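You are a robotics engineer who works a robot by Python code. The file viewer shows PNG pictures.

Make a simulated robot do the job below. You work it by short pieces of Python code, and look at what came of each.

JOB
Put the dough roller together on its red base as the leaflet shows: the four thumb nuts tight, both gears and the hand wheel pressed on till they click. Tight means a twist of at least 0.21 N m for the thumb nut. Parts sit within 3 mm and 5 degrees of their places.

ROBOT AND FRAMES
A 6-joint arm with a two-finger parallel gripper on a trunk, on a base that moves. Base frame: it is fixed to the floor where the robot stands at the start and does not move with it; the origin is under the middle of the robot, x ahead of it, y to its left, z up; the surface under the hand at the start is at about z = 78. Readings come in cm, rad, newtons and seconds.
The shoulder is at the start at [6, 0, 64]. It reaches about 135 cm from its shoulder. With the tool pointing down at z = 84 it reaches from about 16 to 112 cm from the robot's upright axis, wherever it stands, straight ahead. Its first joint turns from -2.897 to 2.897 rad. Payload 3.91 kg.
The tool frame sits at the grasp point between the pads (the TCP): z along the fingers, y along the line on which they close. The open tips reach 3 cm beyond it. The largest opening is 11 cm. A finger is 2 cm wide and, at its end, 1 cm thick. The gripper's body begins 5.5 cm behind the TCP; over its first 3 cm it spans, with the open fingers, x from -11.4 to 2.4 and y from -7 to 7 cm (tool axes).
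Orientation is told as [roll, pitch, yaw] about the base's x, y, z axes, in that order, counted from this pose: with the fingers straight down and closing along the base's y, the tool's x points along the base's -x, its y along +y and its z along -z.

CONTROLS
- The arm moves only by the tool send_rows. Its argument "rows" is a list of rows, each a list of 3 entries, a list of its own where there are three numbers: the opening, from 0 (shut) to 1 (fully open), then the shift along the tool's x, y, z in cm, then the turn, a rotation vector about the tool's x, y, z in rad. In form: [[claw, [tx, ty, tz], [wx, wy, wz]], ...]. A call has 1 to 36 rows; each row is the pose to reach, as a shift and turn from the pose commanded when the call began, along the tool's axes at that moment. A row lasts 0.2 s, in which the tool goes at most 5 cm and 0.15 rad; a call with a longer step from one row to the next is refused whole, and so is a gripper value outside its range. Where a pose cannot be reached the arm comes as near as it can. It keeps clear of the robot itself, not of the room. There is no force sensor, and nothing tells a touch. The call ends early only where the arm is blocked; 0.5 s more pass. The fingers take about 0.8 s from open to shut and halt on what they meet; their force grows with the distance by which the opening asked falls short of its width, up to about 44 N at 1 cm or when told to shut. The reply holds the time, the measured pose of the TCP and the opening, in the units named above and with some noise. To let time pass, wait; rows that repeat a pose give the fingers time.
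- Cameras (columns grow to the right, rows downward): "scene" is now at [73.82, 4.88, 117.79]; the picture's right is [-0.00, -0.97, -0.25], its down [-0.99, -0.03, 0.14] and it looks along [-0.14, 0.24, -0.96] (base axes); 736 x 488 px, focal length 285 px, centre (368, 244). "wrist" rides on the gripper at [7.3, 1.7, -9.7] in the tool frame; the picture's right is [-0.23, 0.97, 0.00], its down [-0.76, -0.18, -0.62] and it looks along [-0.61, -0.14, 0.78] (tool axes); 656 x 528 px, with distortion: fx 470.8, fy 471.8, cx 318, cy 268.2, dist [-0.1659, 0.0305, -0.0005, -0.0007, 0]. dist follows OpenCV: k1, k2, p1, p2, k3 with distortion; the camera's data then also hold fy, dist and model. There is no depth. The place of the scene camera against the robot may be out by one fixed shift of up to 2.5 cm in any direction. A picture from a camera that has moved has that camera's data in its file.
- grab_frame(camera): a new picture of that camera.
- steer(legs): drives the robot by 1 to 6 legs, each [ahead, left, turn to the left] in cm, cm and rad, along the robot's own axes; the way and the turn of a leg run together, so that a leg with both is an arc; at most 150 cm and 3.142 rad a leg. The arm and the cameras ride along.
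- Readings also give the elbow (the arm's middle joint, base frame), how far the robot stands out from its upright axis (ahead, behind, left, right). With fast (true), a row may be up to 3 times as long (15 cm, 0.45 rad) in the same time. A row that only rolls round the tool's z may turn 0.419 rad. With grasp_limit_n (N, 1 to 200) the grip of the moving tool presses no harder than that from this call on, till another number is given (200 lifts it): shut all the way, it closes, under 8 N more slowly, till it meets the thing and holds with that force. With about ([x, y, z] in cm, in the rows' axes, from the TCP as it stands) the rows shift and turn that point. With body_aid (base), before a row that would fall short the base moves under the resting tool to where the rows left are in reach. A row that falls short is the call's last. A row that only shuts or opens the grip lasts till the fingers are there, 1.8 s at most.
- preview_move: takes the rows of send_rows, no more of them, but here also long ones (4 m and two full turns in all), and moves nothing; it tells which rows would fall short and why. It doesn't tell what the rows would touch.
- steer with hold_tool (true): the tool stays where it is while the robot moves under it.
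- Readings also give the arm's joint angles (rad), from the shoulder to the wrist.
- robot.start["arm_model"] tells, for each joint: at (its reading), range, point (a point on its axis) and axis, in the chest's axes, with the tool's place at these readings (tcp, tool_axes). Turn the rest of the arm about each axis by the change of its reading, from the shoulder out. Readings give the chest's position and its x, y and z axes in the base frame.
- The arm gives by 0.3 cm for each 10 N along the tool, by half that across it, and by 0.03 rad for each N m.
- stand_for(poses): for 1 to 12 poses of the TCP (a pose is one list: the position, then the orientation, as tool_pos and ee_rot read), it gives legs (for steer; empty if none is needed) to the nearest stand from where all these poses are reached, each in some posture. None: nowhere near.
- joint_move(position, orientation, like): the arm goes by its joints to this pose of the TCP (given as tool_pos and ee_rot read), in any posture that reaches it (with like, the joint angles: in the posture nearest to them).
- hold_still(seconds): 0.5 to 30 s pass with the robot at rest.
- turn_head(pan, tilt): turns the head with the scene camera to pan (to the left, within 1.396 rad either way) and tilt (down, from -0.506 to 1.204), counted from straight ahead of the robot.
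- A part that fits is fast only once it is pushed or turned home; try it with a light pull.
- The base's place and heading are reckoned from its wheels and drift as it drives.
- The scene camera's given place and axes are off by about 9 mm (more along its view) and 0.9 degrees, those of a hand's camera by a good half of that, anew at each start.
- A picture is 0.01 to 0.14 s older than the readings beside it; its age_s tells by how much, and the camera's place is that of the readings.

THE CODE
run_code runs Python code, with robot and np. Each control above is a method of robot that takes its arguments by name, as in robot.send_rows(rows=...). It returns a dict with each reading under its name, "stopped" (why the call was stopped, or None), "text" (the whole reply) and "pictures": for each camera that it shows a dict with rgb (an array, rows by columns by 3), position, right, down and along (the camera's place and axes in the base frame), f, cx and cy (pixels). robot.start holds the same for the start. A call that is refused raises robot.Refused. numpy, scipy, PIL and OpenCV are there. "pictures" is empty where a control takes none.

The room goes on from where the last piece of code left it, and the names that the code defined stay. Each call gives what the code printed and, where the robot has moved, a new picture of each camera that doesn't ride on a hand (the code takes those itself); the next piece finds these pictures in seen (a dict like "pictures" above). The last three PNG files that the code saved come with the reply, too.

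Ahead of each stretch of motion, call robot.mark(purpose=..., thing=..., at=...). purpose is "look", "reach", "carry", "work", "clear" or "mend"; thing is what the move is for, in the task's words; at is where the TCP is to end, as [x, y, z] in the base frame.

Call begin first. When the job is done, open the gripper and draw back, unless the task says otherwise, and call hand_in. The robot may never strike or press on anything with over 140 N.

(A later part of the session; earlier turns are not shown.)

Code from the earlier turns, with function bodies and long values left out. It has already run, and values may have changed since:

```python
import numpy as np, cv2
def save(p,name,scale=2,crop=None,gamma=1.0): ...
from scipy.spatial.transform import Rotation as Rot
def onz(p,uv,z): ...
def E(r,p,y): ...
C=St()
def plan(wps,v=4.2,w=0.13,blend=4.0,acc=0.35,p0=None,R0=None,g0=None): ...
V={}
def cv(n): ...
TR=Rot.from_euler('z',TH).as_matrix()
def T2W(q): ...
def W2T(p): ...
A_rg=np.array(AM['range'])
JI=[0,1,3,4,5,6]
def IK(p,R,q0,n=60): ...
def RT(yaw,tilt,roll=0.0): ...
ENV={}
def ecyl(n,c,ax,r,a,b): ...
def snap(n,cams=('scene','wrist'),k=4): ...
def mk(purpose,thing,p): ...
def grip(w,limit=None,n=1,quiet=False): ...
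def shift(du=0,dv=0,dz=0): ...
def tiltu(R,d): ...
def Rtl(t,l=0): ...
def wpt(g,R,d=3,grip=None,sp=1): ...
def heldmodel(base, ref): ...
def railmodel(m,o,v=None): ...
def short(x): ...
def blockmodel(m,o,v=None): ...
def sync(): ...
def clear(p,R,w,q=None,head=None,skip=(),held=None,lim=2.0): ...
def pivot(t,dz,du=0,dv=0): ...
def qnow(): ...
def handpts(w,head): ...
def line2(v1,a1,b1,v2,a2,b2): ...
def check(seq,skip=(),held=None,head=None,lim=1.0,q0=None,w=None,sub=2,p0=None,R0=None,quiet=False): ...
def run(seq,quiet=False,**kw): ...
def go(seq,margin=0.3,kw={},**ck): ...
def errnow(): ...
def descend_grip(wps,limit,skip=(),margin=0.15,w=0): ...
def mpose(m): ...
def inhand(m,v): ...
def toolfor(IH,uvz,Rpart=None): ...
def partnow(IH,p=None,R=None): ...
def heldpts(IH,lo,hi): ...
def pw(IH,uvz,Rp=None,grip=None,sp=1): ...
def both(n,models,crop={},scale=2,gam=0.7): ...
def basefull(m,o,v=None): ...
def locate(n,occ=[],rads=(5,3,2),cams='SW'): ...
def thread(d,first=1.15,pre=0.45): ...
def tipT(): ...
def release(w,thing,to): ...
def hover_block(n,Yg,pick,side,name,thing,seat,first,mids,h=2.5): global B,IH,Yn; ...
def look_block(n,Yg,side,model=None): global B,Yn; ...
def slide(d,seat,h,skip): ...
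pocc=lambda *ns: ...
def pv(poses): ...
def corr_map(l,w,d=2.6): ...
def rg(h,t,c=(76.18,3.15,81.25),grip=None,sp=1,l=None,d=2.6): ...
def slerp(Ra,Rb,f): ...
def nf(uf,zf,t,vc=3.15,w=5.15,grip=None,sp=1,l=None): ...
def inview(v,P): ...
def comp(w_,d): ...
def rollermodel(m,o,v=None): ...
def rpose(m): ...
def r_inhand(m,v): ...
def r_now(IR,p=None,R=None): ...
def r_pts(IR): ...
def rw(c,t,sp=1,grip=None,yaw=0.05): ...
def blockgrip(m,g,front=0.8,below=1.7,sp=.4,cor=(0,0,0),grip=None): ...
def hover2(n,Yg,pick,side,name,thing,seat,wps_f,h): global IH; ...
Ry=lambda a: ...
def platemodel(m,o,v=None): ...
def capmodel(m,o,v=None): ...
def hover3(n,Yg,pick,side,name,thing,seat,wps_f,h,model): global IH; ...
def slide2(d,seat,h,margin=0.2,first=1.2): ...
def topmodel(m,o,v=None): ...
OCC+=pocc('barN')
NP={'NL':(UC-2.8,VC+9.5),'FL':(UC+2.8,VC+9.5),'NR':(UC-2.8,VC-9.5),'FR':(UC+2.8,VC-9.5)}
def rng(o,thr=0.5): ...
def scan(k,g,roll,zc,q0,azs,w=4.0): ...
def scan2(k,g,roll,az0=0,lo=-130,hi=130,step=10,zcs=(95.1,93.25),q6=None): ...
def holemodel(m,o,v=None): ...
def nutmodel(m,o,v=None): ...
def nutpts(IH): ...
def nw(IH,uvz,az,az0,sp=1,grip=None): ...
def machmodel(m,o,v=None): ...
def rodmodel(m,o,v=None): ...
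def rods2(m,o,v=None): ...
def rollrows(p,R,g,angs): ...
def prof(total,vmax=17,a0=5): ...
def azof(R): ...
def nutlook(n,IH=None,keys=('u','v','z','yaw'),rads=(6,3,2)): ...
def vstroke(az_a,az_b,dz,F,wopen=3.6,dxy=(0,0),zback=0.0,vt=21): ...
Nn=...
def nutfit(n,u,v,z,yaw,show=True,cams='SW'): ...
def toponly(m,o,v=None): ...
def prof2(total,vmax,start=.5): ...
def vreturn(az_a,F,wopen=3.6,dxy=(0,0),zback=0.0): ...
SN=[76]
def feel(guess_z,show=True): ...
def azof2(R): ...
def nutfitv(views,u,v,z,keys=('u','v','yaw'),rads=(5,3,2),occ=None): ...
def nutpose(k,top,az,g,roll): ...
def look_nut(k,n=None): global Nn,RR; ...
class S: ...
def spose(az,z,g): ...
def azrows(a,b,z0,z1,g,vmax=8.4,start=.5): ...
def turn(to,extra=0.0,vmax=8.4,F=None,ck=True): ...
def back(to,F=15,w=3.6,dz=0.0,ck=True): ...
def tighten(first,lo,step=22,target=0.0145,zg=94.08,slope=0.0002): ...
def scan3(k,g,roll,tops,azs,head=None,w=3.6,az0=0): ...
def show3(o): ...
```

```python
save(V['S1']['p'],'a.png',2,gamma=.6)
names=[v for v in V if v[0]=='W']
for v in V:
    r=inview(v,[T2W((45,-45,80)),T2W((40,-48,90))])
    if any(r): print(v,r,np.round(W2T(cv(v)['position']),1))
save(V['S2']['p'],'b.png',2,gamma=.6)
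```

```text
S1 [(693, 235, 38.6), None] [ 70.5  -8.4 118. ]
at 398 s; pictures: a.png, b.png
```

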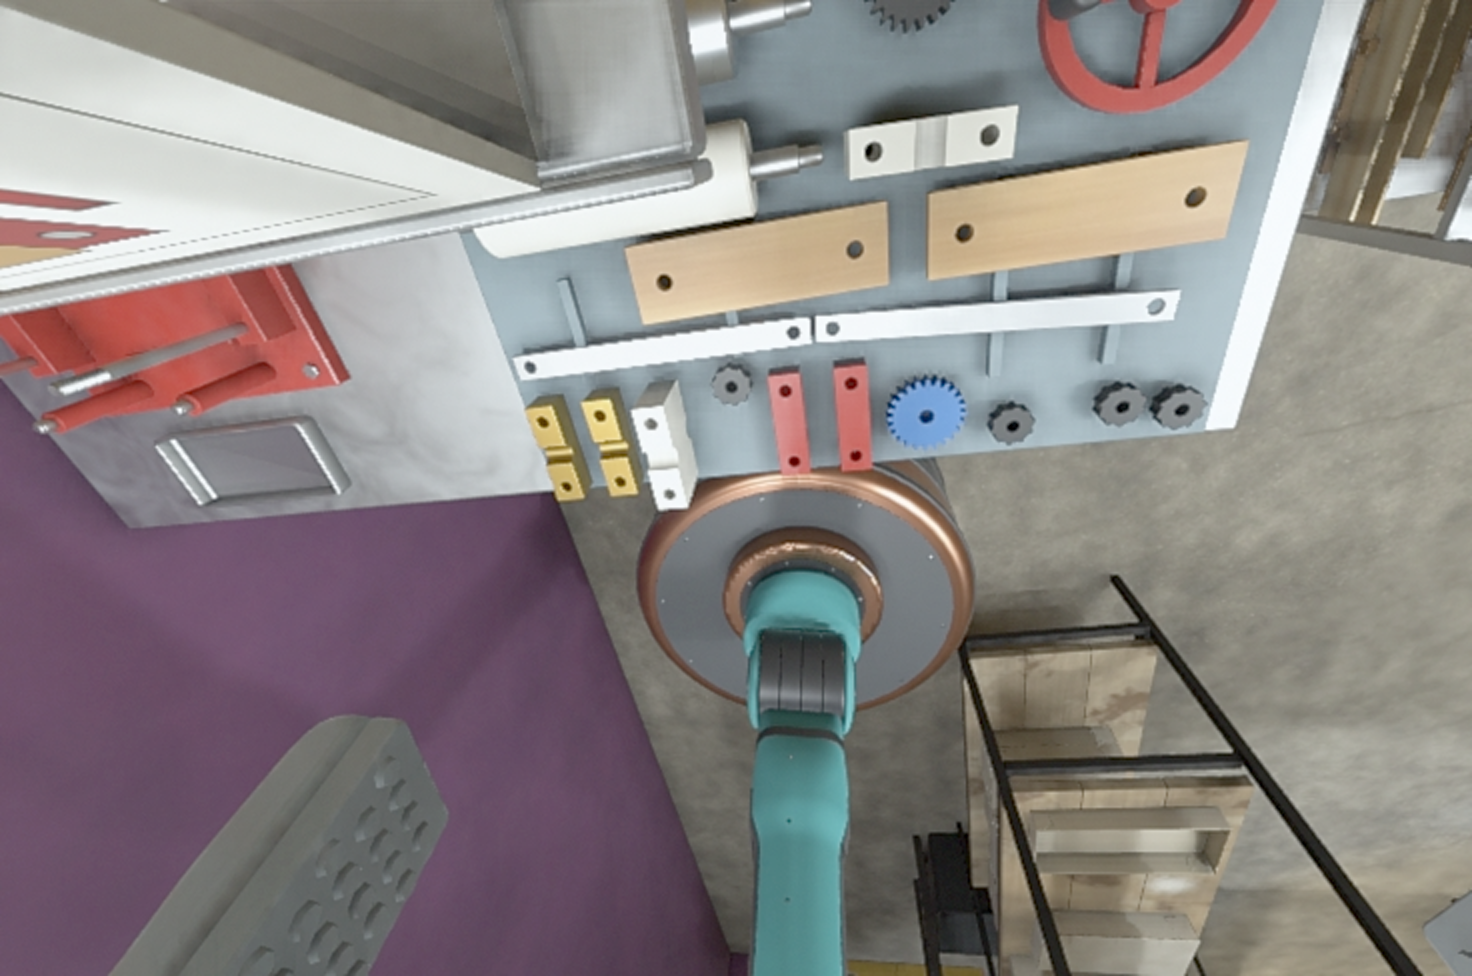

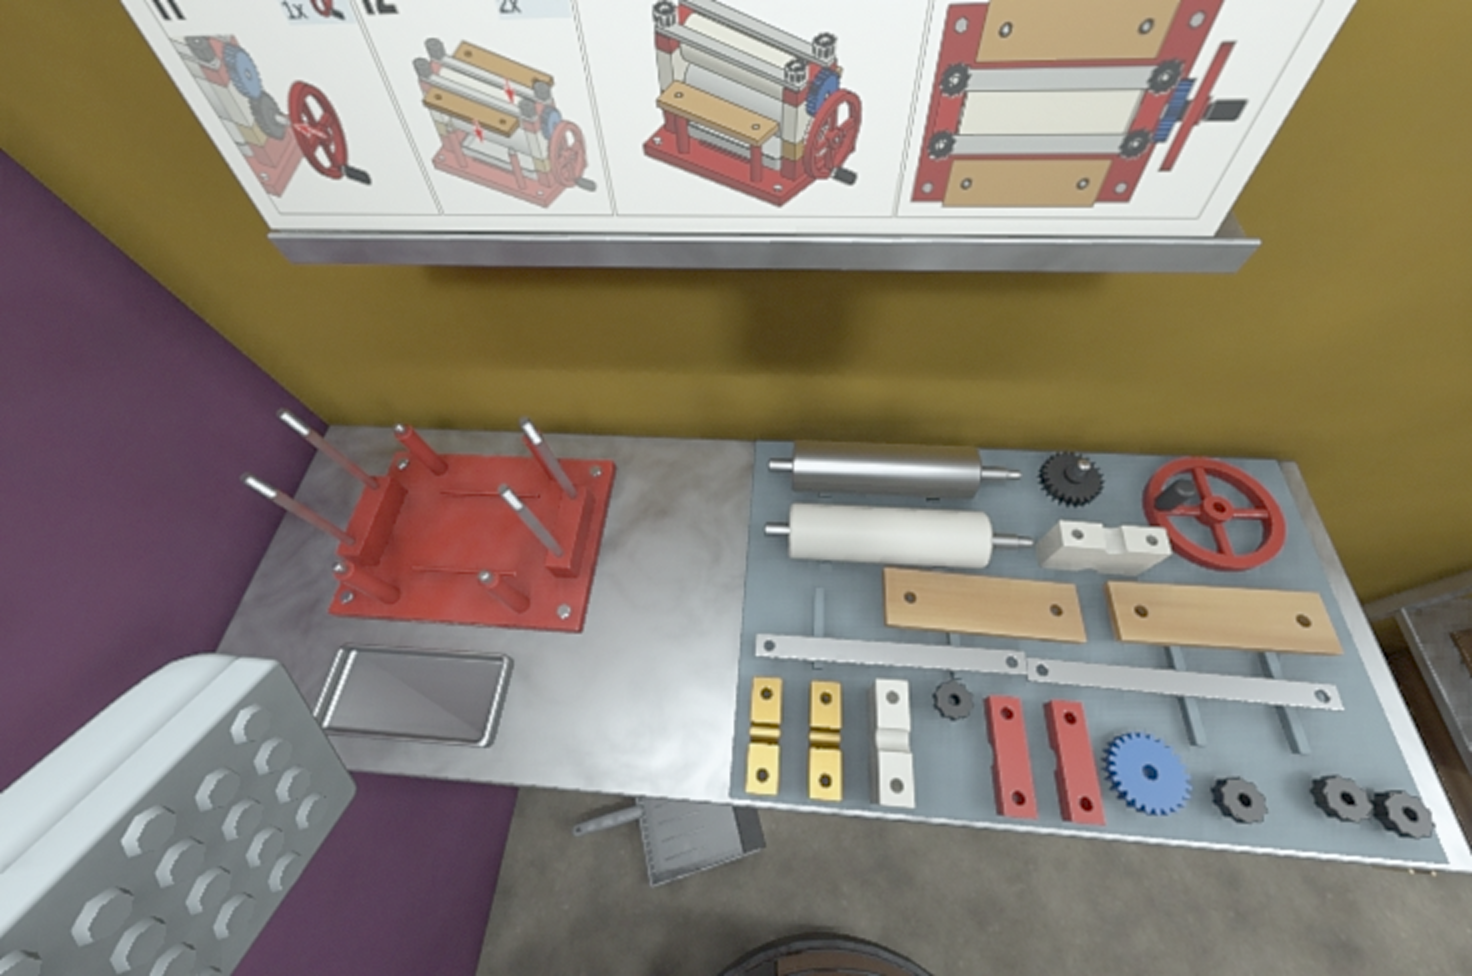

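```python
q=cv('S1')
for px in ((557,288),(484,325)): print('rack foot',np.round(W2T(onz(q,px,0)),0))
ecyl('n3',(52.04,-27.29),2,1.46,78.8,80.52);ecyl('n4',(51.40,-30.93),2,1.46,78.8,80.52)
t=tipT();Rc=C.R;zt=TR.T@C.R[:,2]
G=64;azp=53.0
pp,Rp_=nutpose((51.40-0.06,-30.93),80.52+0.2,azp,G,0);gp=W2T(pp+3*Rp_[:,2]);zp=TR.T@Rp_[:,2]
wps=[wpt(t-zt*3.2,Rc,sp=.6),wpt(t+[-7,-2,5],RT(20,22,0)),wpt((54,20,98),RT(38,35,0)),wpt((51,-15,93),RT(52,55,0)),wpt(gp-zp*2.5+[0,0,5],Rp_),wpt(gp-zp*1+[0,0,2.2],Rp_,sp=.6)]
s=plan(wps,blend=2.5,g0=3.8/11)
m=check(s,lim=1.3);assert m>0.25
release(3.8,'thumb nut',C.p-C.R[:,2]*4)
mk('reach','thumb nut',pp)
run(s)
n=SN[0];SN[0]+=1;snap(n)
Nt=nutfitv(['S%d'%n,'W%d'%n],51.40,-30.93,80.52,keys=('u','v','z','yaw'))
N3=nutfitv(['S%d'%n,'W%d'%n],52.04,-27.29,80.52,keys=('u','v','z','yaw'),occ=nutmodel(Nt,0)[1])
both(n,[(nutmodel,Nt),(nutmodel,N3)],scale=1)
```

```text
rack foot [-34. -74.   0.]
rack foot [-58. -40.  -0.]
27 rows; q end [ 0.8   0.1   0.    2.11  1.03  1.53 -2.28] margins [1.97 1.07 0.36 1.84 0.44 0.73] min|q5| 0.84 max dq 0.21 
  near: ['finger-nutFL 0.40@0', 'finger-barF 0.78@0']
t 399.1 TCP [70.7  49.8  95.78] open 3.75 err [-0.03  0.01 -0.08] [0.0, 0.0, 0.003] q [-0.864, 0.288, 0.0, 1.436, -0.145, 1.124, 0.457] [0.0, -0.4, -0.005]
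t 405.8 TCP [ 49.54 -33.06  83.96] open 3.75 err [-0.18  0.03 -0.28] [-0.0, 0.0, -0.004] q [0.798, 0.096, 0.0, 2.122, 1.03, 1.529, -2.283] [0.0, -0.4, -0.005]
snap 102 TCP(table) [ 49.59 -33.11  84.  ] meas-cmd(table) [-0.13 -0.02 -0.24] [0.001, -0.0011, -0.0038]
nut {'u': 51.32, 'v': -30.981, 'z': 80.566, 'yaw': 29.7} score 116
nut {'u': 51.949, 'v': -27.368, 'z': 80.517, 'yaw': 3.036} score 103
at 406 s; pictures: scene, a.png, b.png
```

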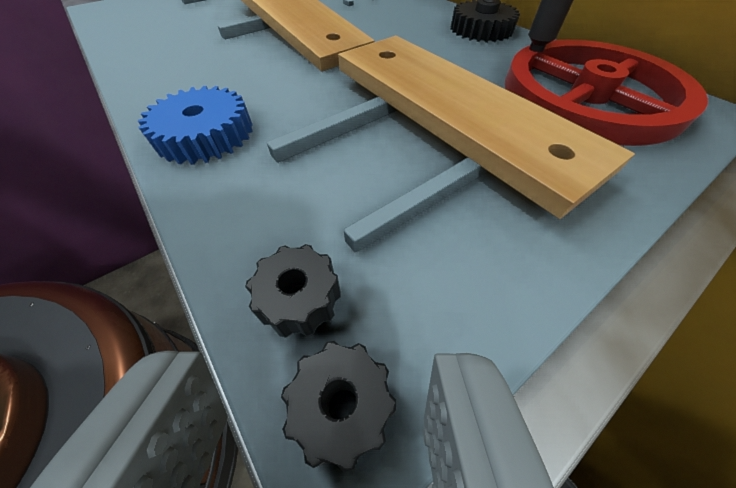

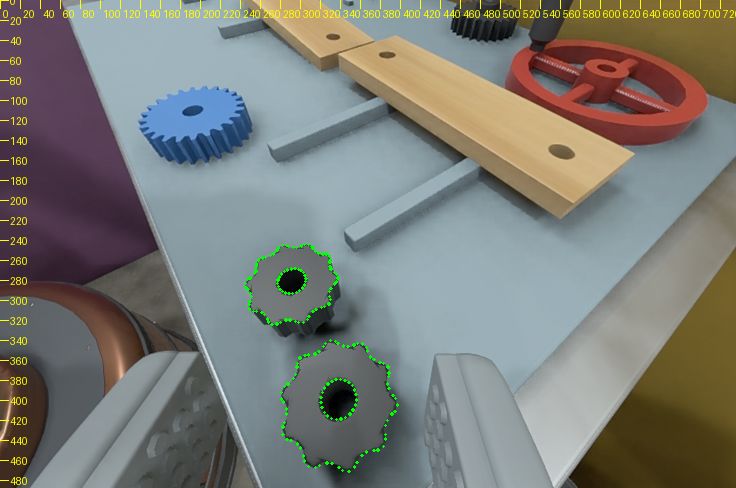

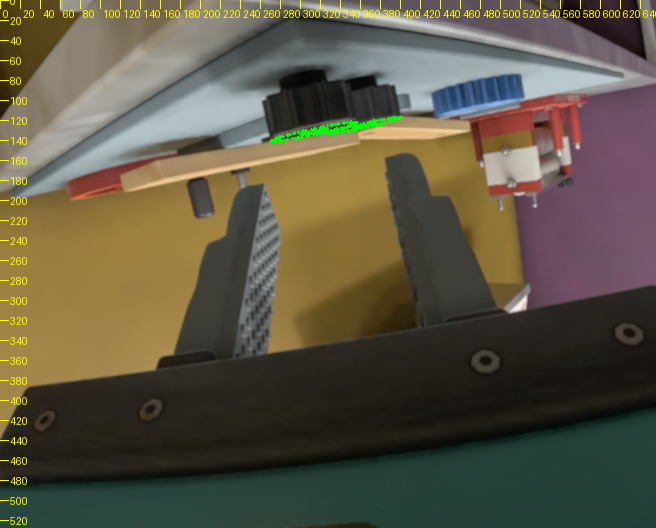

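```python
ecyl('n3',(N3['u'],N3['v']),2,1.46,78.8,80.52);ecyl('n4',(Nt['u'],Nt['v']),2,1.46,78.8,80.52)
azp=54.0
pp,Rp_=nutpose((Nt['u']+0.09,Nt['v']+0.02),80.54+0.22,azp,G,0)
go(plan([(pp,Rp_,None,.3)]),0.2,lim=1.3)
assert np.linalg.norm(errnow())<0.4
grip(0,15)
n=SN[0];SN[0]+=1;snap(n)
Ng=nutfitv(['S%d'%n,'W%d'%n],Nt['u'],Nt['v'],80.55,keys=('u','v','z','yaw'))
IH=inhand(Ng,'S%d'%n);print(IH[0],(Ng['yaw']-azp)%36);az0=azp-Ng['yaw']
print('ideal',Rp_.T@(T2W((Nt['u']+0.09,Nt['v']+0.02,80.76))-pp))
ENV.pop('n4');KK=k='FR';u,v=NP[k]
def nwt(uvz,az,g,sp=1):
    R=RT(az,g,0);return (T2W(uvz)-R@IH[0],R,None,sp)
wps=[nw(IH,(Ng['u'],Ng['v'],85),azp,az0,.7),nwt((53,-15,93),40,52),nwt((57,10,98),8,42),nwt((63,v-1,98),0,56),nw(IH,(u-1.5,v,97.5),0,az0,.7),nw(IH,(u-0.12,v+0.05,96.8),0,az0,.5)]
s=plan(wps,blend=4);check(s,held=nutpts(IH),w=2.7,lim=1.6,skip=(('held','mat'),))
both(n,[(nutmodel,Ng)],scale=1)
```

```text
3 rows; q end [ 0.78  0.13  0.    2.13  1.03  1.5  -2.32] margins [2.07 1.57 0.43 1.83 0.48 0.68] min|q5| 1.50 max dq 0.02 
  near: ['finger-n4 0.37@2', 'finger-mat 0.61@2', 'finger-n3 0.66@2']
t 406.9 TCP [ 50.26 -32.42  81.55] open 3.75 err [-0.09 -0.   -0.09] [0.003, -0.0, -0.004] q [0.778, 0.124, 0.0, 2.145, 1.033, 1.503, -2.321] [0.0, -0.4, -0.005]
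t 408.1 TCP [ 50.17 -32.31  81.45] open 2.65 err [-0.19  0.1  -0.19] [0.004, -0.005, -0.004] q [0.778, 0.124, 0.0, 2.145, 1.037, 1.503, -2.328] [0.0, -0.4, -0.005]
snap 103 TCP(table) [ 50.26 -32.35  81.45] meas-cmd(table) [-0.1   0.06 -0.2 ] [0.0027, -0.0054, -0.0042]
nut {'u': 51.247, 'v': -30.979, 'z': 80.472, 'yaw': 28.11} score 50
[0.14 0.02 1.95] 10.110486215017367
ideal [0.01 0.   2.  ]
22 rows; q end [-0.78 -0.03  0.    1.99 -1.34  0.57  1.6 ] margins [2.04 1.06 0.34 1.52 0.47 0.69] min|q5| 0.57 max dq 0.41 
  near: ['held-rodFR 0.78@21', 'held-n3 0.81@0', 'finger-n3 0.90@0', 'finger-mat 1.18@0', 'held-table 1.45@0', 'head-ledge 1.56@21', 'finger-rodFR 1.60@21']
at 408 s; pictures: scene, a.png, b.png
```

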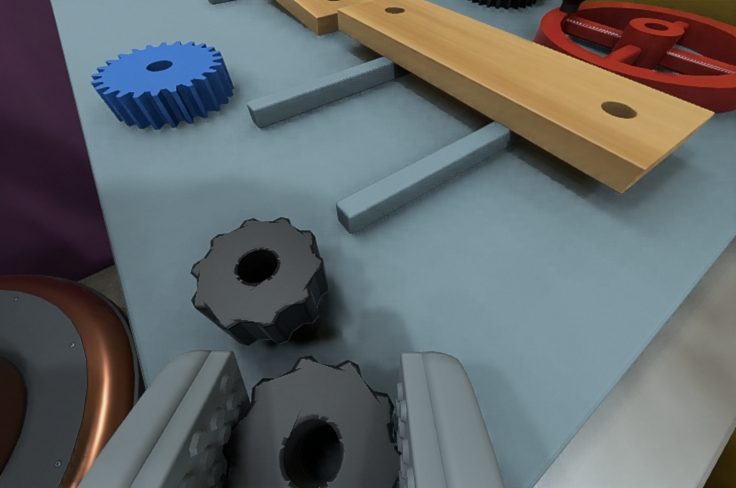

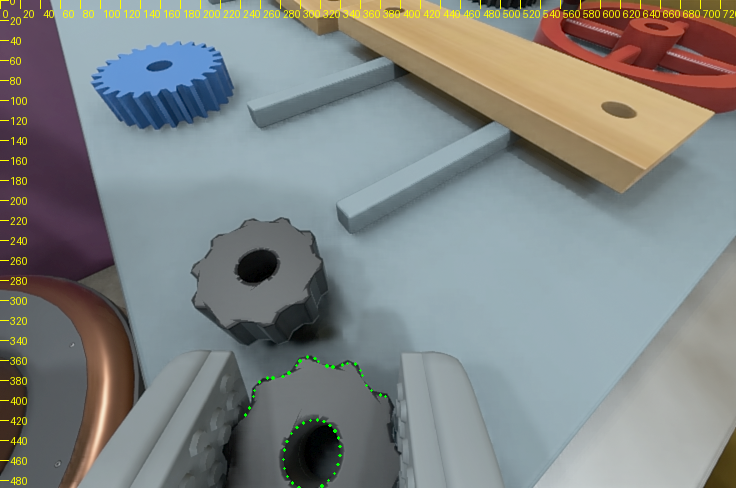

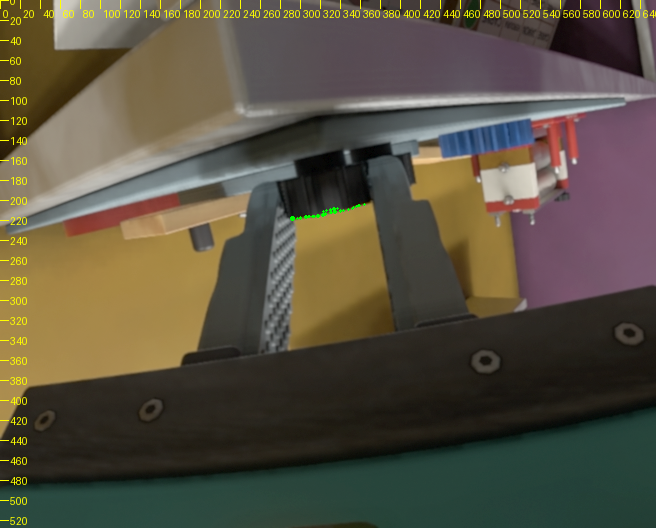

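```python
mk('carry','thumb nut',nw(IH,(u,v,94.6),0,az0)[0])
go(plan(wps,blend=4,w=0.11,v=3.8),0.4,held=nutpts(IH),w=2.7,lim=1.6,skip=(('held','mat'),))
B=look_nut('FR')
```

```text
24 rows; q end [-0.78 -0.03  0.    1.99 -1.34  0.57  1.6 ] margins [2.04 1.06 0.34 1.52 0.47 0.69] min|q5| 0.57 max dq 0.37 
  near: ['held-rodFR 0.78@23', 'held-n3 0.81@0', 'finger-n3 0.87@0', 'finger-mat 1.13@0', 'held-table 1.40@0', 'head-ledge 1.56@23', 'finger-rodFR 1.60@23']
t 414.0 TCP [69.51 30.99 97.77] open 2.65 err [-0.04  0.02 -0.01] [-0.0, 0.0, -0.002] q [-0.785, -0.031, 0.0, 1.993, -1.347, 0.572, 1.606] [0.0, -0.4, -0.005]
snap 104 TCP(table) [69.5  30.95 97.74] meas-cmd(table) [-0.05 -0.03 -0.03] [-0.0004, 0.0006, -0.0015]
{'u': 71.19, 'v': 30.95, 'z': 96.77, 'yaw': -25.97, 'pit': 0.02, 'rol': -0.04}
{'u': (71.185, 0.004), 'v': (30.981, 0.006), 'z': (96.742, 0.006)} [('S104', 28, 0.71), ('W104', 25, 0.27)]
{'u': (71.245, 0.111), 'v': (30.959, 0.011)} [('S104', 0, None), ('W104', 35, 0.39)]
{'u': (68.516, 0.011), 'v': (40.438, 0.007), 'yaw': (0.016, 0.074)} [('S104', 60, 0.37), ('W104', 32, 1.19)]
rod by base [71.32 30.94] rod direct [71.25 30.96] nut [71.19 30.98 96.74]
at 414 s; pictures: scene, a.png, b.png
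```

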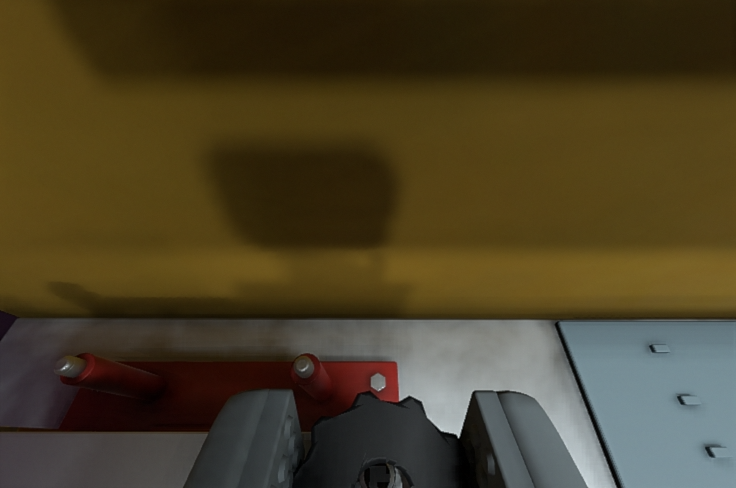

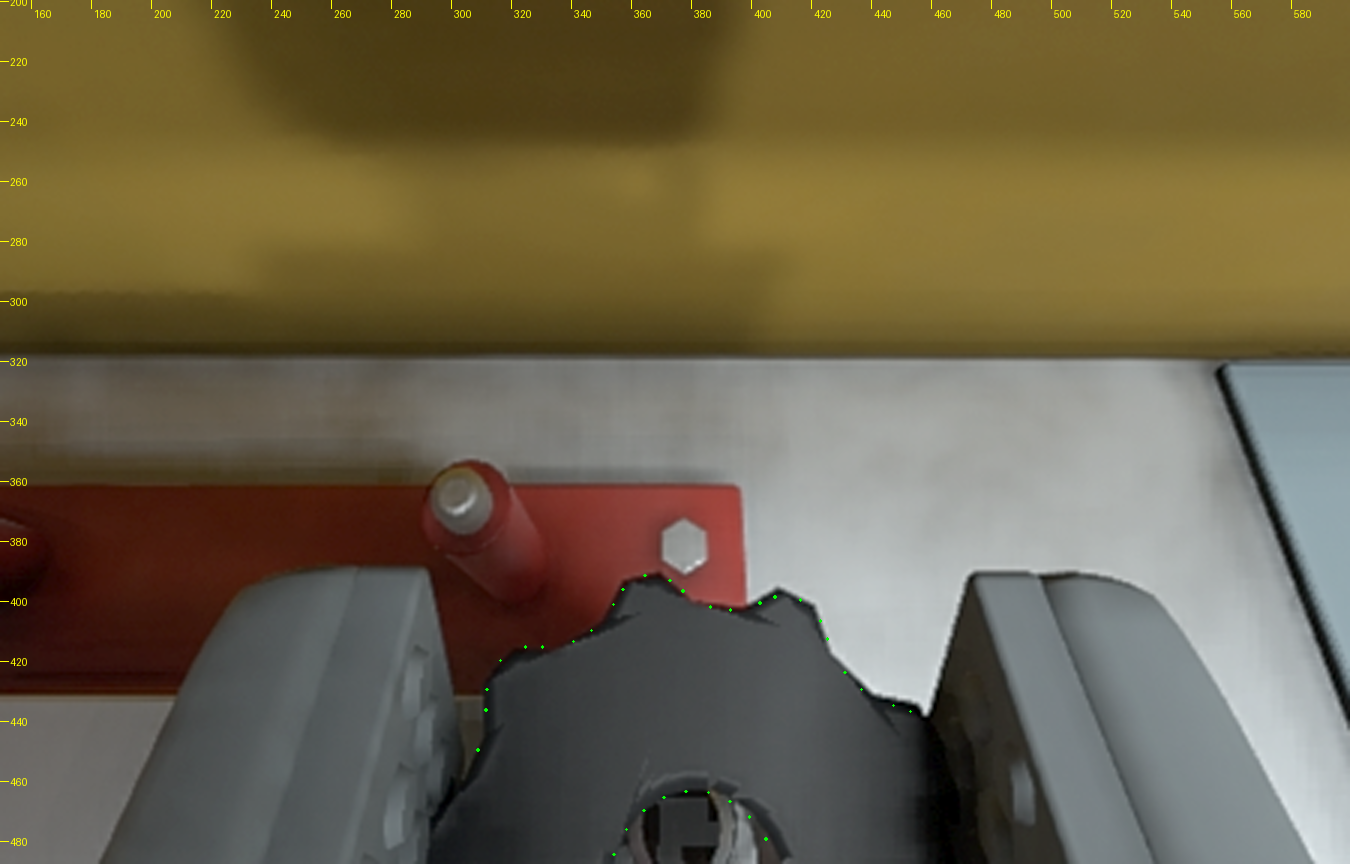

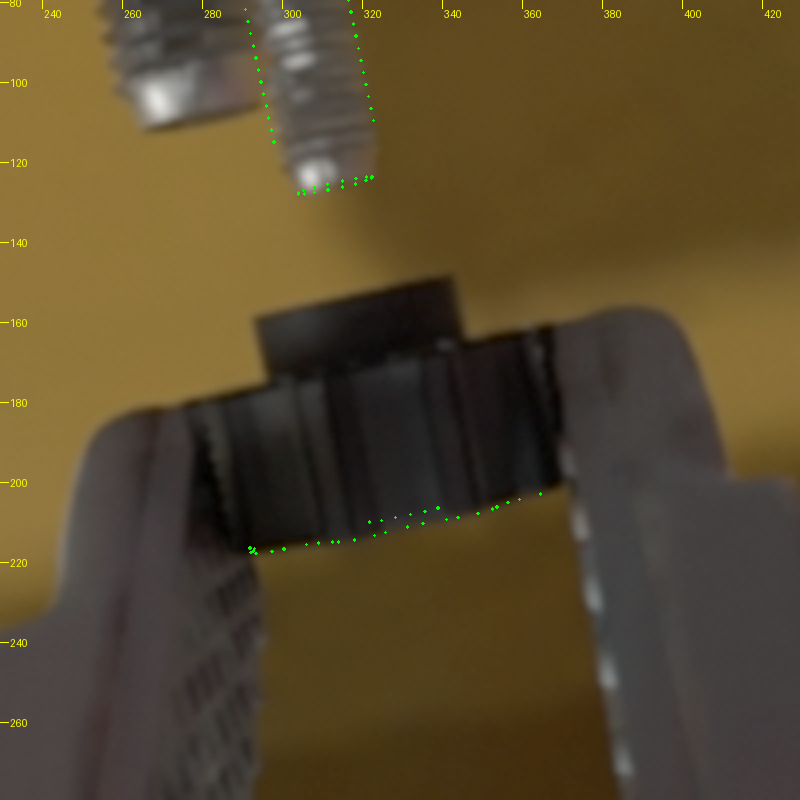

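```python
mk('work','thumb nut',C.p+[0,0,-2.7])
d=(0.125,-0.02);p0=C.p.copy();z0=Nn['z']
run([(p0+T2W((d[0],d[1],-z)),C.R,C.g) for z in (0.15,0.45,0.75,1.0,1.25)])
e=errnow()
if e[2]<0.15:
    dz=z0-1.25-94.45
    run([(shift(0,0,-dz*f),C.R,C.g) for f in (.3,.65,.9,1)])
B=look_nut('FR')
```

```text
t 415.4 TCP [69.72 31.12 96.68] open 2.65 err [0.05 0.16 0.15] [-0.0, 0.0, -0.002] q [-0.784, -0.023, 0.0, 2.005, -1.381, 0.567, 1.644] [0.0, -0.4, -0.005]
snap 105 TCP(table) [69.68 31.01 96.63] meas-cmd(table) [0.01 0.05 0.11] [-0.0008, 0.0005, -0.0017]
{'u': 71.38, 'v': 31.01, 'z': 95.66, 'yaw': -25.99, 'pit': 0.0, 'rol': -0.06}
{'u': (71.378, 0.005), 'v': (31.015, 0.007), 'z': (95.63, 0.005)} [('S105', 23, 0.76), ('W105', 24, 0.21)]
{'u': (72.188, 0.256), 'v': (30.926, 0.025)} [('S105', 0, None), ('W105', 25, 0.29)]
{'u': (68.563, 0.01), 'v': (40.476, 0.01), 'yaw': (0.04, 0.068)} [('S105', 57, 0.37), ('W105', 19, 0.41)]
rod by base [71.36 30.98] rod direct [72.19 30.93] nut [71.38 31.02 95.63]
at 415 s; pictures: scene, a.png, b.png
```

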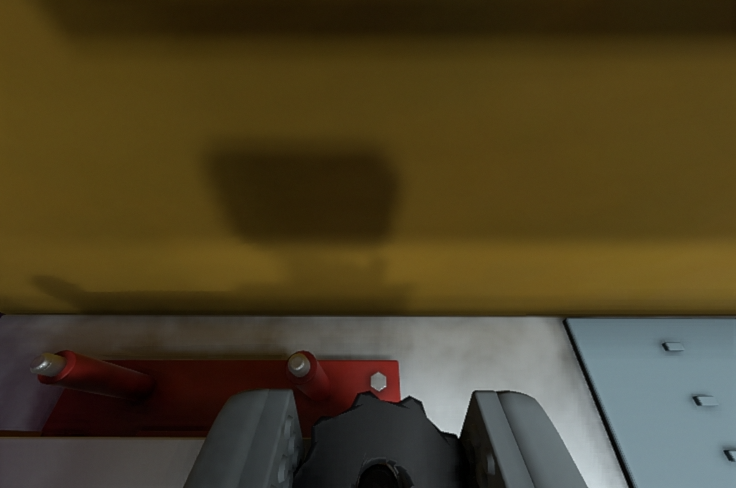

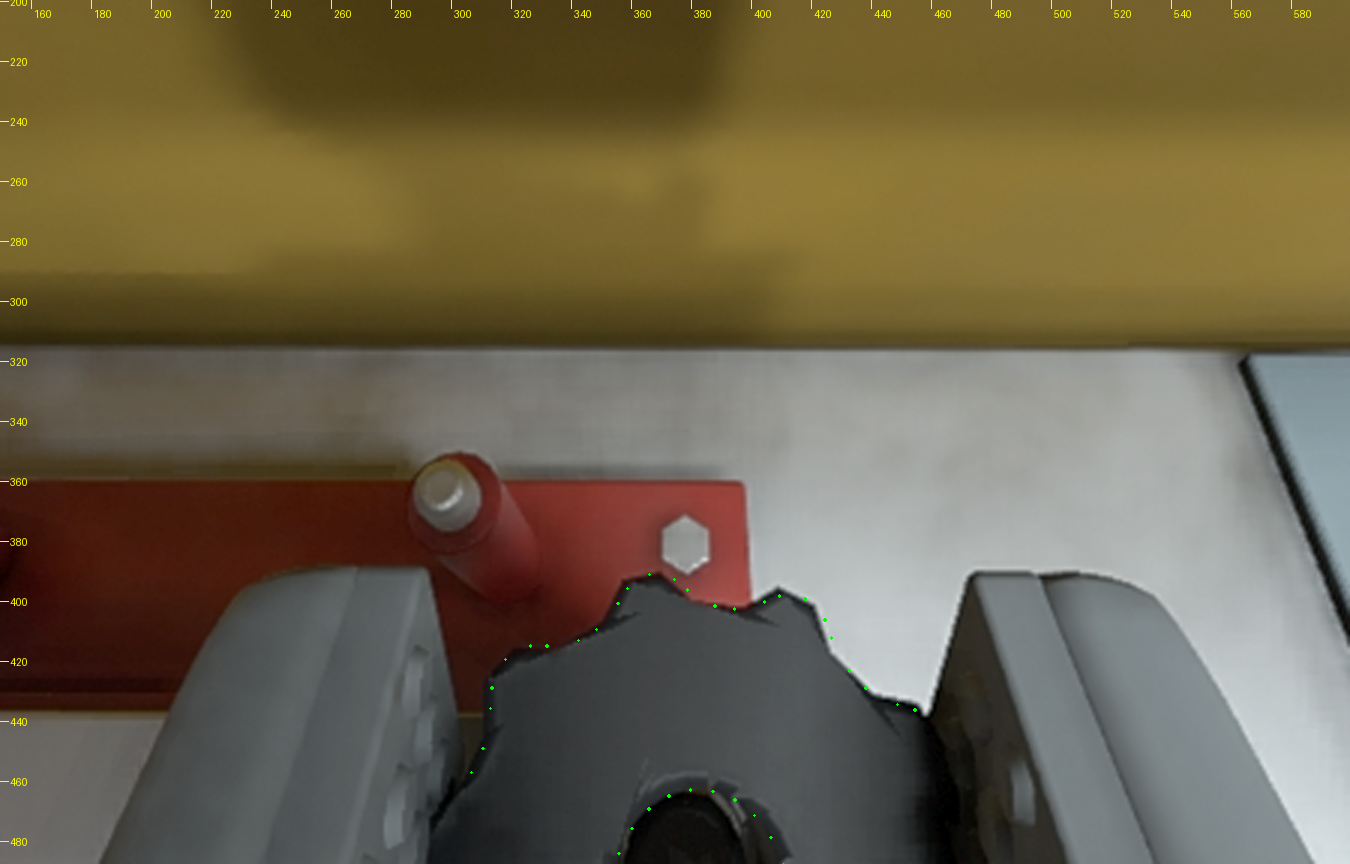

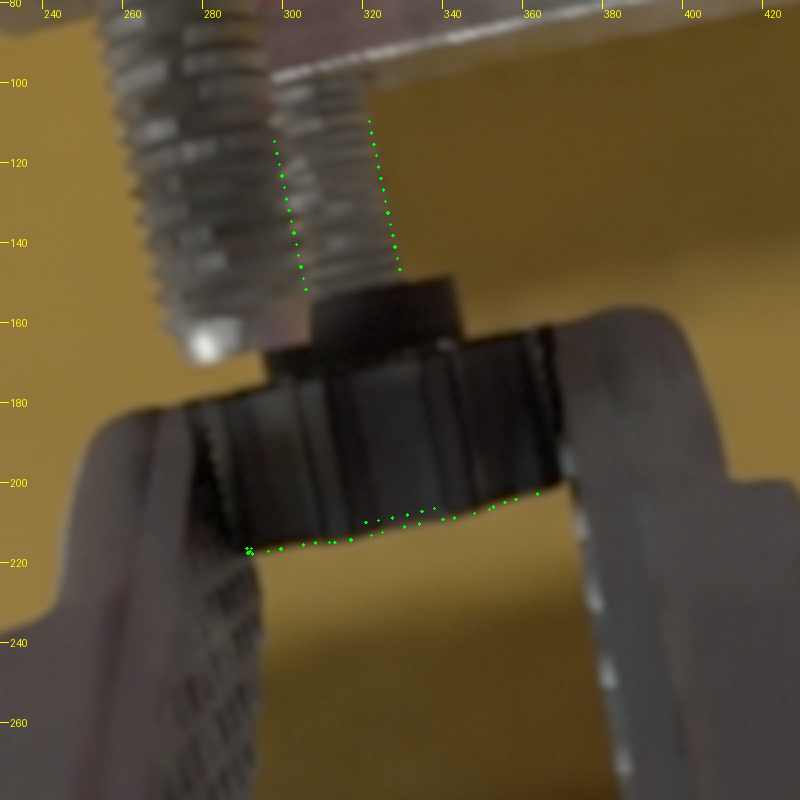

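```python
print(partnow(IH,C.p,C.R))
S.u,S.v,S.z,S.az,S.tot=71.33,30.94,partnow(IH,C.p,C.R)['z'],0,0;S.skip=('rodFR',);S.margin=0.25
zt=S.z-(95.63-94.5)
seq=[spose(18*f**1.5,S.z+(zt-S.z)*f,0) for f in (.15,.4,.65,.87,1)]
print(check(seq+azrows(18,-39,zt,zt,0)+azrows(-39,18,zt,zt,3.6/11),lim=1.2,skip=S.skip))
go(seq,0.3,w=2.7,skip=S.skip,lim=1.2);S.az=18;S.z=zt
lag,m=feel(94.55)
turn(-38,extra=0.08)
lag,m=feel(94.55)
```

```text
{'u': np.float64(71.36499999999997), 'v': np.float64(30.959999999999983), 'z': np.float64(95.54999999999997), 'yaw': np.float64(-25.88951378498262), 'pit': np.float64(0.0), 'rol': np.float64(3.1805546814635168e-15)}
23 rows; q end [-0.67 -0.05  0.    2.06 -1.48  0.18  1.56] margins [1.97 1.41 0.5  1.39 0.74 1.12] min|q5| 0.18 max dq 0.17 
  near: ['head-ledge 0.67@13', 'finger-barF 0.76@18', 'finger-rodNR 1.01@14']
0.67
5 rows; q end [-0.67 -0.05  0.    2.06 -1.48  0.18  1.56] margins [2.09 1.41 0.5  1.39 1.46 1.36] min|q5| 0.18 max dq 0.11 
  near: ['finger-barF 0.77@4']
t 417.3 TCP [69.73 30.42 95.51] open 2.65 err [0.01 0.01 0.11] [0.002, -0.001, -0.003] q [-0.675, -0.059, 0.0, 2.065, -1.48, 0.182, 1.564] [0.0, -0.4, -0.005]
n 106 t 417.3 az 17.7 open 2.65 lag -0.0004 err [-0.   -0.01  0.13] nut (71.33 30.95 94.516) phase in hand 10.5
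n 107 t 419.5 az -37.6 open 2.65 lag 0.0110 err [-0.05  0.02  0.19] nut (71.35 30.96 94.489) phase in hand 12.9
at 419 s; pictures: scene
```

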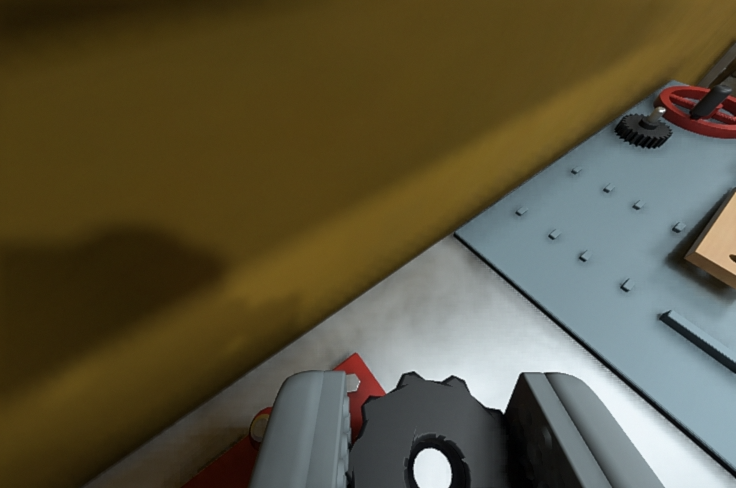

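```python
print((TR.T@Rot.from_matrix(C.mR@C.R.T).as_rotvec()).round(4).tolist(),(TR.T@Rot.from_matrix(E(*C.last['ee_rot'])@C.R.T).as_rotvec()).round(4).tolist())
qc=IK(C.p,C.R,qnow())[0];qm=IK(C.mp,C.mR,qnow())[0];print((qm-qc).round(4).tolist(),qnow().tolist())
print(clear(C.mp,C.mR,2.7,qnow(),lim=2.0))
print(C.last['text'])
save(V['W107']['p'],'a.png',2,gamma=.6)
```

```text
[-0.0033, -0.0028, 0.011] [-0.0033, -0.0046, 0.0108]
[-0.0008, -0.0041, 0.0, 0.003, -0.0067, -0.0067, -0.0041] [-0.899, 0.159, 0.0, 1.815, -1.215, 1.246, 1.874]
{('finger', 'rodNR'): 1.14, ('finger', 'rodFR'): 0.9, ('finger', 'capR'): 1.45, ('finger', 'barF'): 0.93, ('cam', 'barN'): 1.97, ('head', 'ledge'): 0.83}
clock: 419.5
tool_pos: [63.87, 42.92, 95.48]
ee_rot: [-0.006, -1.128, -0.488]
opening: 2.65
joint angles: [-0.899, 0.159, 0.0, 1.815, -1.215, 1.246, 1.874]
elbow: [14.61, 10.8, 121.63]
joints allow a turn about the tool's z of: [1.047, -4.887]
robot x, y, heading: [0.0, -0.4, -0.005]
stands out: [67.6, 30.5, 58.1, 30.5]
chest position: [6.03, 0.06, 63.97]
chest axes: [[1.0, -0.0021, -0.0024], [0.0021, 1.0, -0.0022], [0.0024, 0.0022, 1.0]]
head pan, tilt: [0.0, 0.499]
at 419 s; pictures: a.png
```

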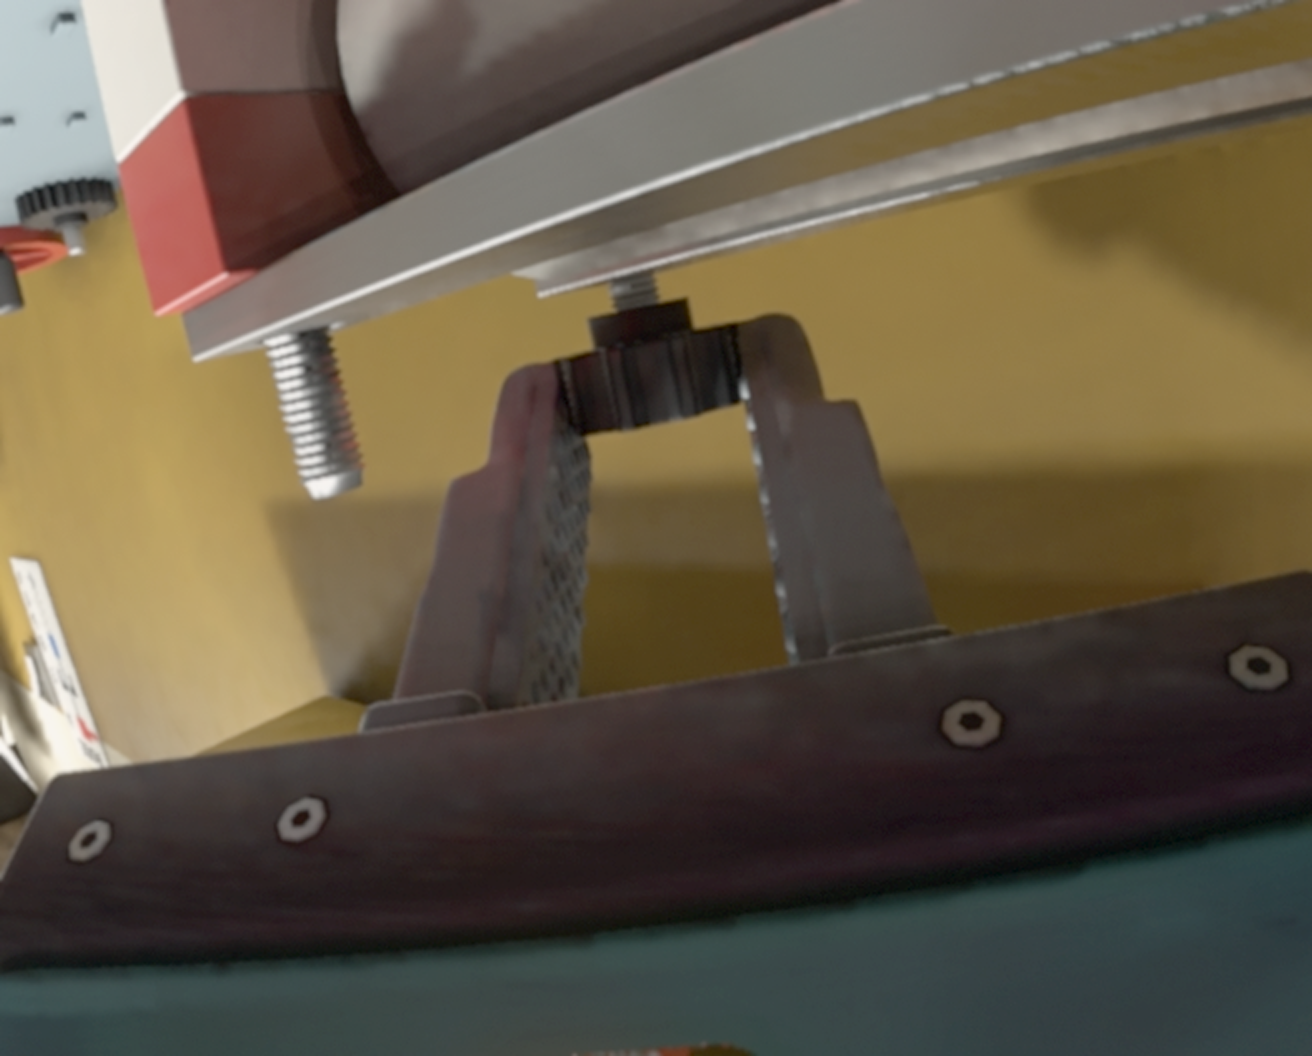

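```python
robot.mark(purpose='work',thing='far right thumb nut',at=[float(x) for x in C.p])
back(18,dz=0.17);print(C.last['opening'],C.last['joint angles'])
turn(-38);lag,m=feel(94.47)
for i in range(2):
    back(18);turn(-38);lag,m=feel(94.45);print(S.tot,S.z)
```

```text
2.77 [-0.675, -0.059, 0.0, 2.066, -1.478, 0.182, 1.564]
n 108 t 426.0 az -37.9 open 2.75 lag 0.0064 err [-0.19  0.19  0.05] nut (71.31 31.04 94.492) phase in hand 2.8
n 109 t 432.3 az -38.0 open 2.74 lag 0.0047 err [-0.15  0.09  0.03] nut (71.31 31.00 94.482) phase in hand 20.5
168 94.45166666666664
n 110 t 438.4 az -37.8 open 2.65 lag 0.0073 err [-0.12  0.08  0.03] nut (71.32 30.98 94.484) phase in hand 12.4
224 94.4322222222222
at 438 s; pictures: scene
```

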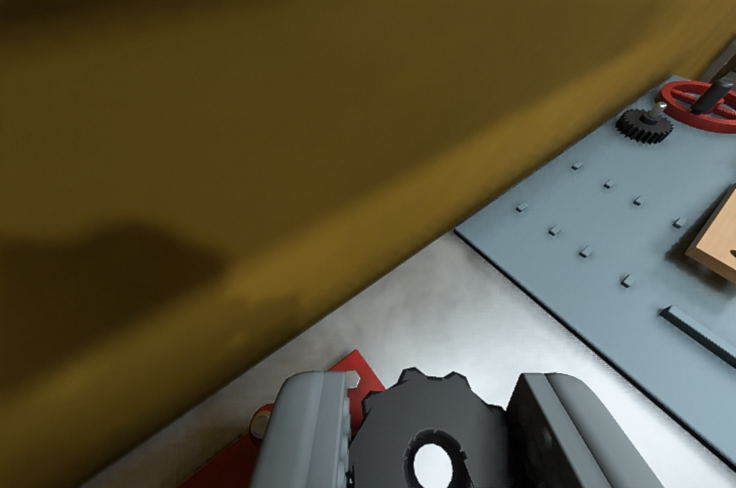

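```python
for i in range(5):
    back(18);turn(-38);lag,m=feel(94.42);print(S.tot,round(S.z,3))
both(SN[0]-1,[(nutmodel,m)],crop={'S':(150,200,600,488),'W':(200,80,460,320)},scale={'S':2,'W':3})
```

```text
n 111 t 444.7 az -38.0 open 2.74 lag 0.0047 err [-0.15  0.08  0.04] nut (71.33 30.94 94.467) phase in hand 2.2
280 94.413
n 112 t 450.7 az -37.8 open 2.72 lag 0.0074 err [-0.13  0.11 -0.03] nut (71.30 31.00 94.427) phase in hand 20.5
336 94.393
n 113 t 457.0 az -38.0 open 2.61 lag 0.0040 err [-0.1   0.11  0.01] nut (71.38 30.97 94.416) phase in hand 11.1
392 94.374
n 114 t 462.9 az -37.9 open 2.78 lag 0.0067 err [-0.18  0.16  0.03] nut (71.34 30.97 94.399) phase in hand 0.9
448 94.354
n 115 t 469.0 az -37.9 open 2.66 lag 0.0057 err [ 0.   -0.02  0.03] nut (71.35 30.95 94.385) phase in hand 13.1
504 94.335
at 469 s; pictures: scene, a.png, b.png
```

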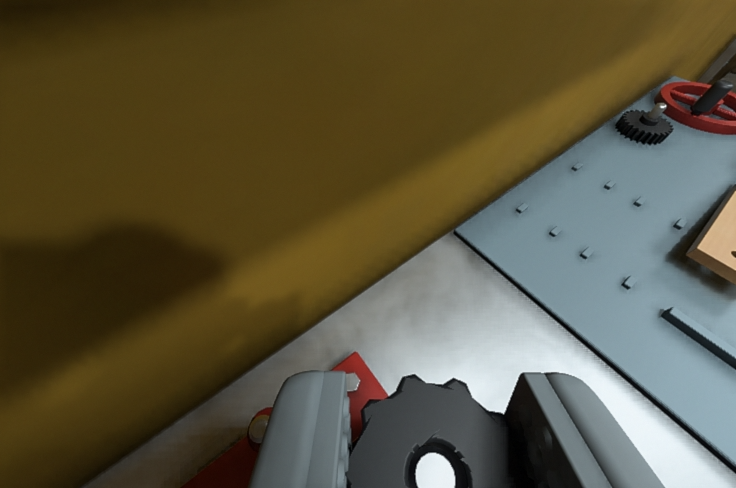

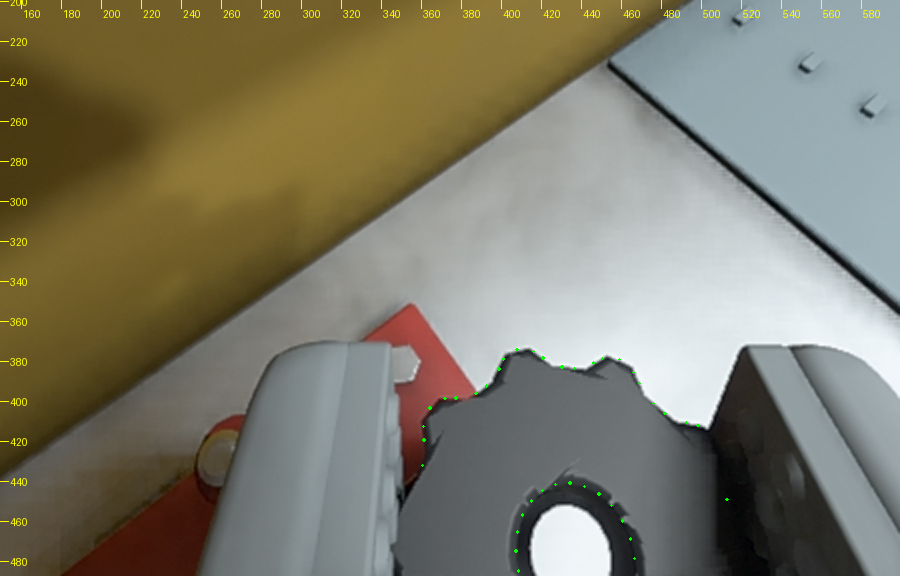

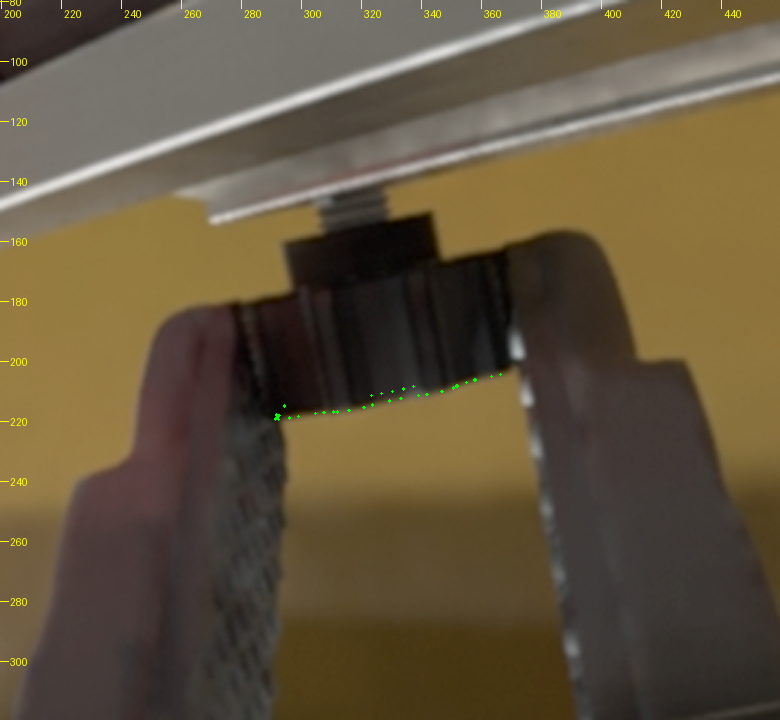

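```python
for i in range(14):
    back(18);turn(-38)
    if i%3==2 or i>=12:
        lag,m=feel(S.z+0.05);print(S.tot,round(S.z,3))
        if m['z']<94.11 or lag>0.012: break
both(SN[0]-1,[(nutmodel,m)],crop={'S':(150,200,600,488),'W':(200,80,460,320)},scale={'S':2,'W':3})
```

```text
n 116 t 487.5 az -37.9 open 2.67 lag 0.0061 err [-0.14  0.07  0.02] nut (71.31 30.96 94.307) phase in hand 11.7
672 94.277
n 117 t 506.8 az -38.2 open 2.69 lag 0.0009 err [-0.15  0.15 -0.02] nut (71.34 31.01 94.286) phase in hand 3.6
840 94.218
n 118 t 525.9 az -38.0 open 2.72 lag 0.0039 err [-0.14  0.16  0.  ] nut (71.33 31.03 94.237) phase in hand 3.3
1008 94.16
n 119 t 544.9 az -38.1 open 2.75 lag 0.0027 err [-0.17  0.16 -0.07] nut (71.32 31.00 94.162) phase in hand 1.1
1176 94.102
n 120 t 551.8 az -37.9 open 2.7 lag 0.0062 err [-0.08  0.1  -0.07] nut (71.35 31.00 94.159) phase in hand 18.9
1232 94.082
n 121 t 557.9 az -37.8 open 2.66 lag 0.0084 err [-0.12  0.13 -0.08] nut (71.34 31.01 94.111) phase in hand 11.0
1288 94.063
at 558 s; pictures: scene, a.png, b.png
```

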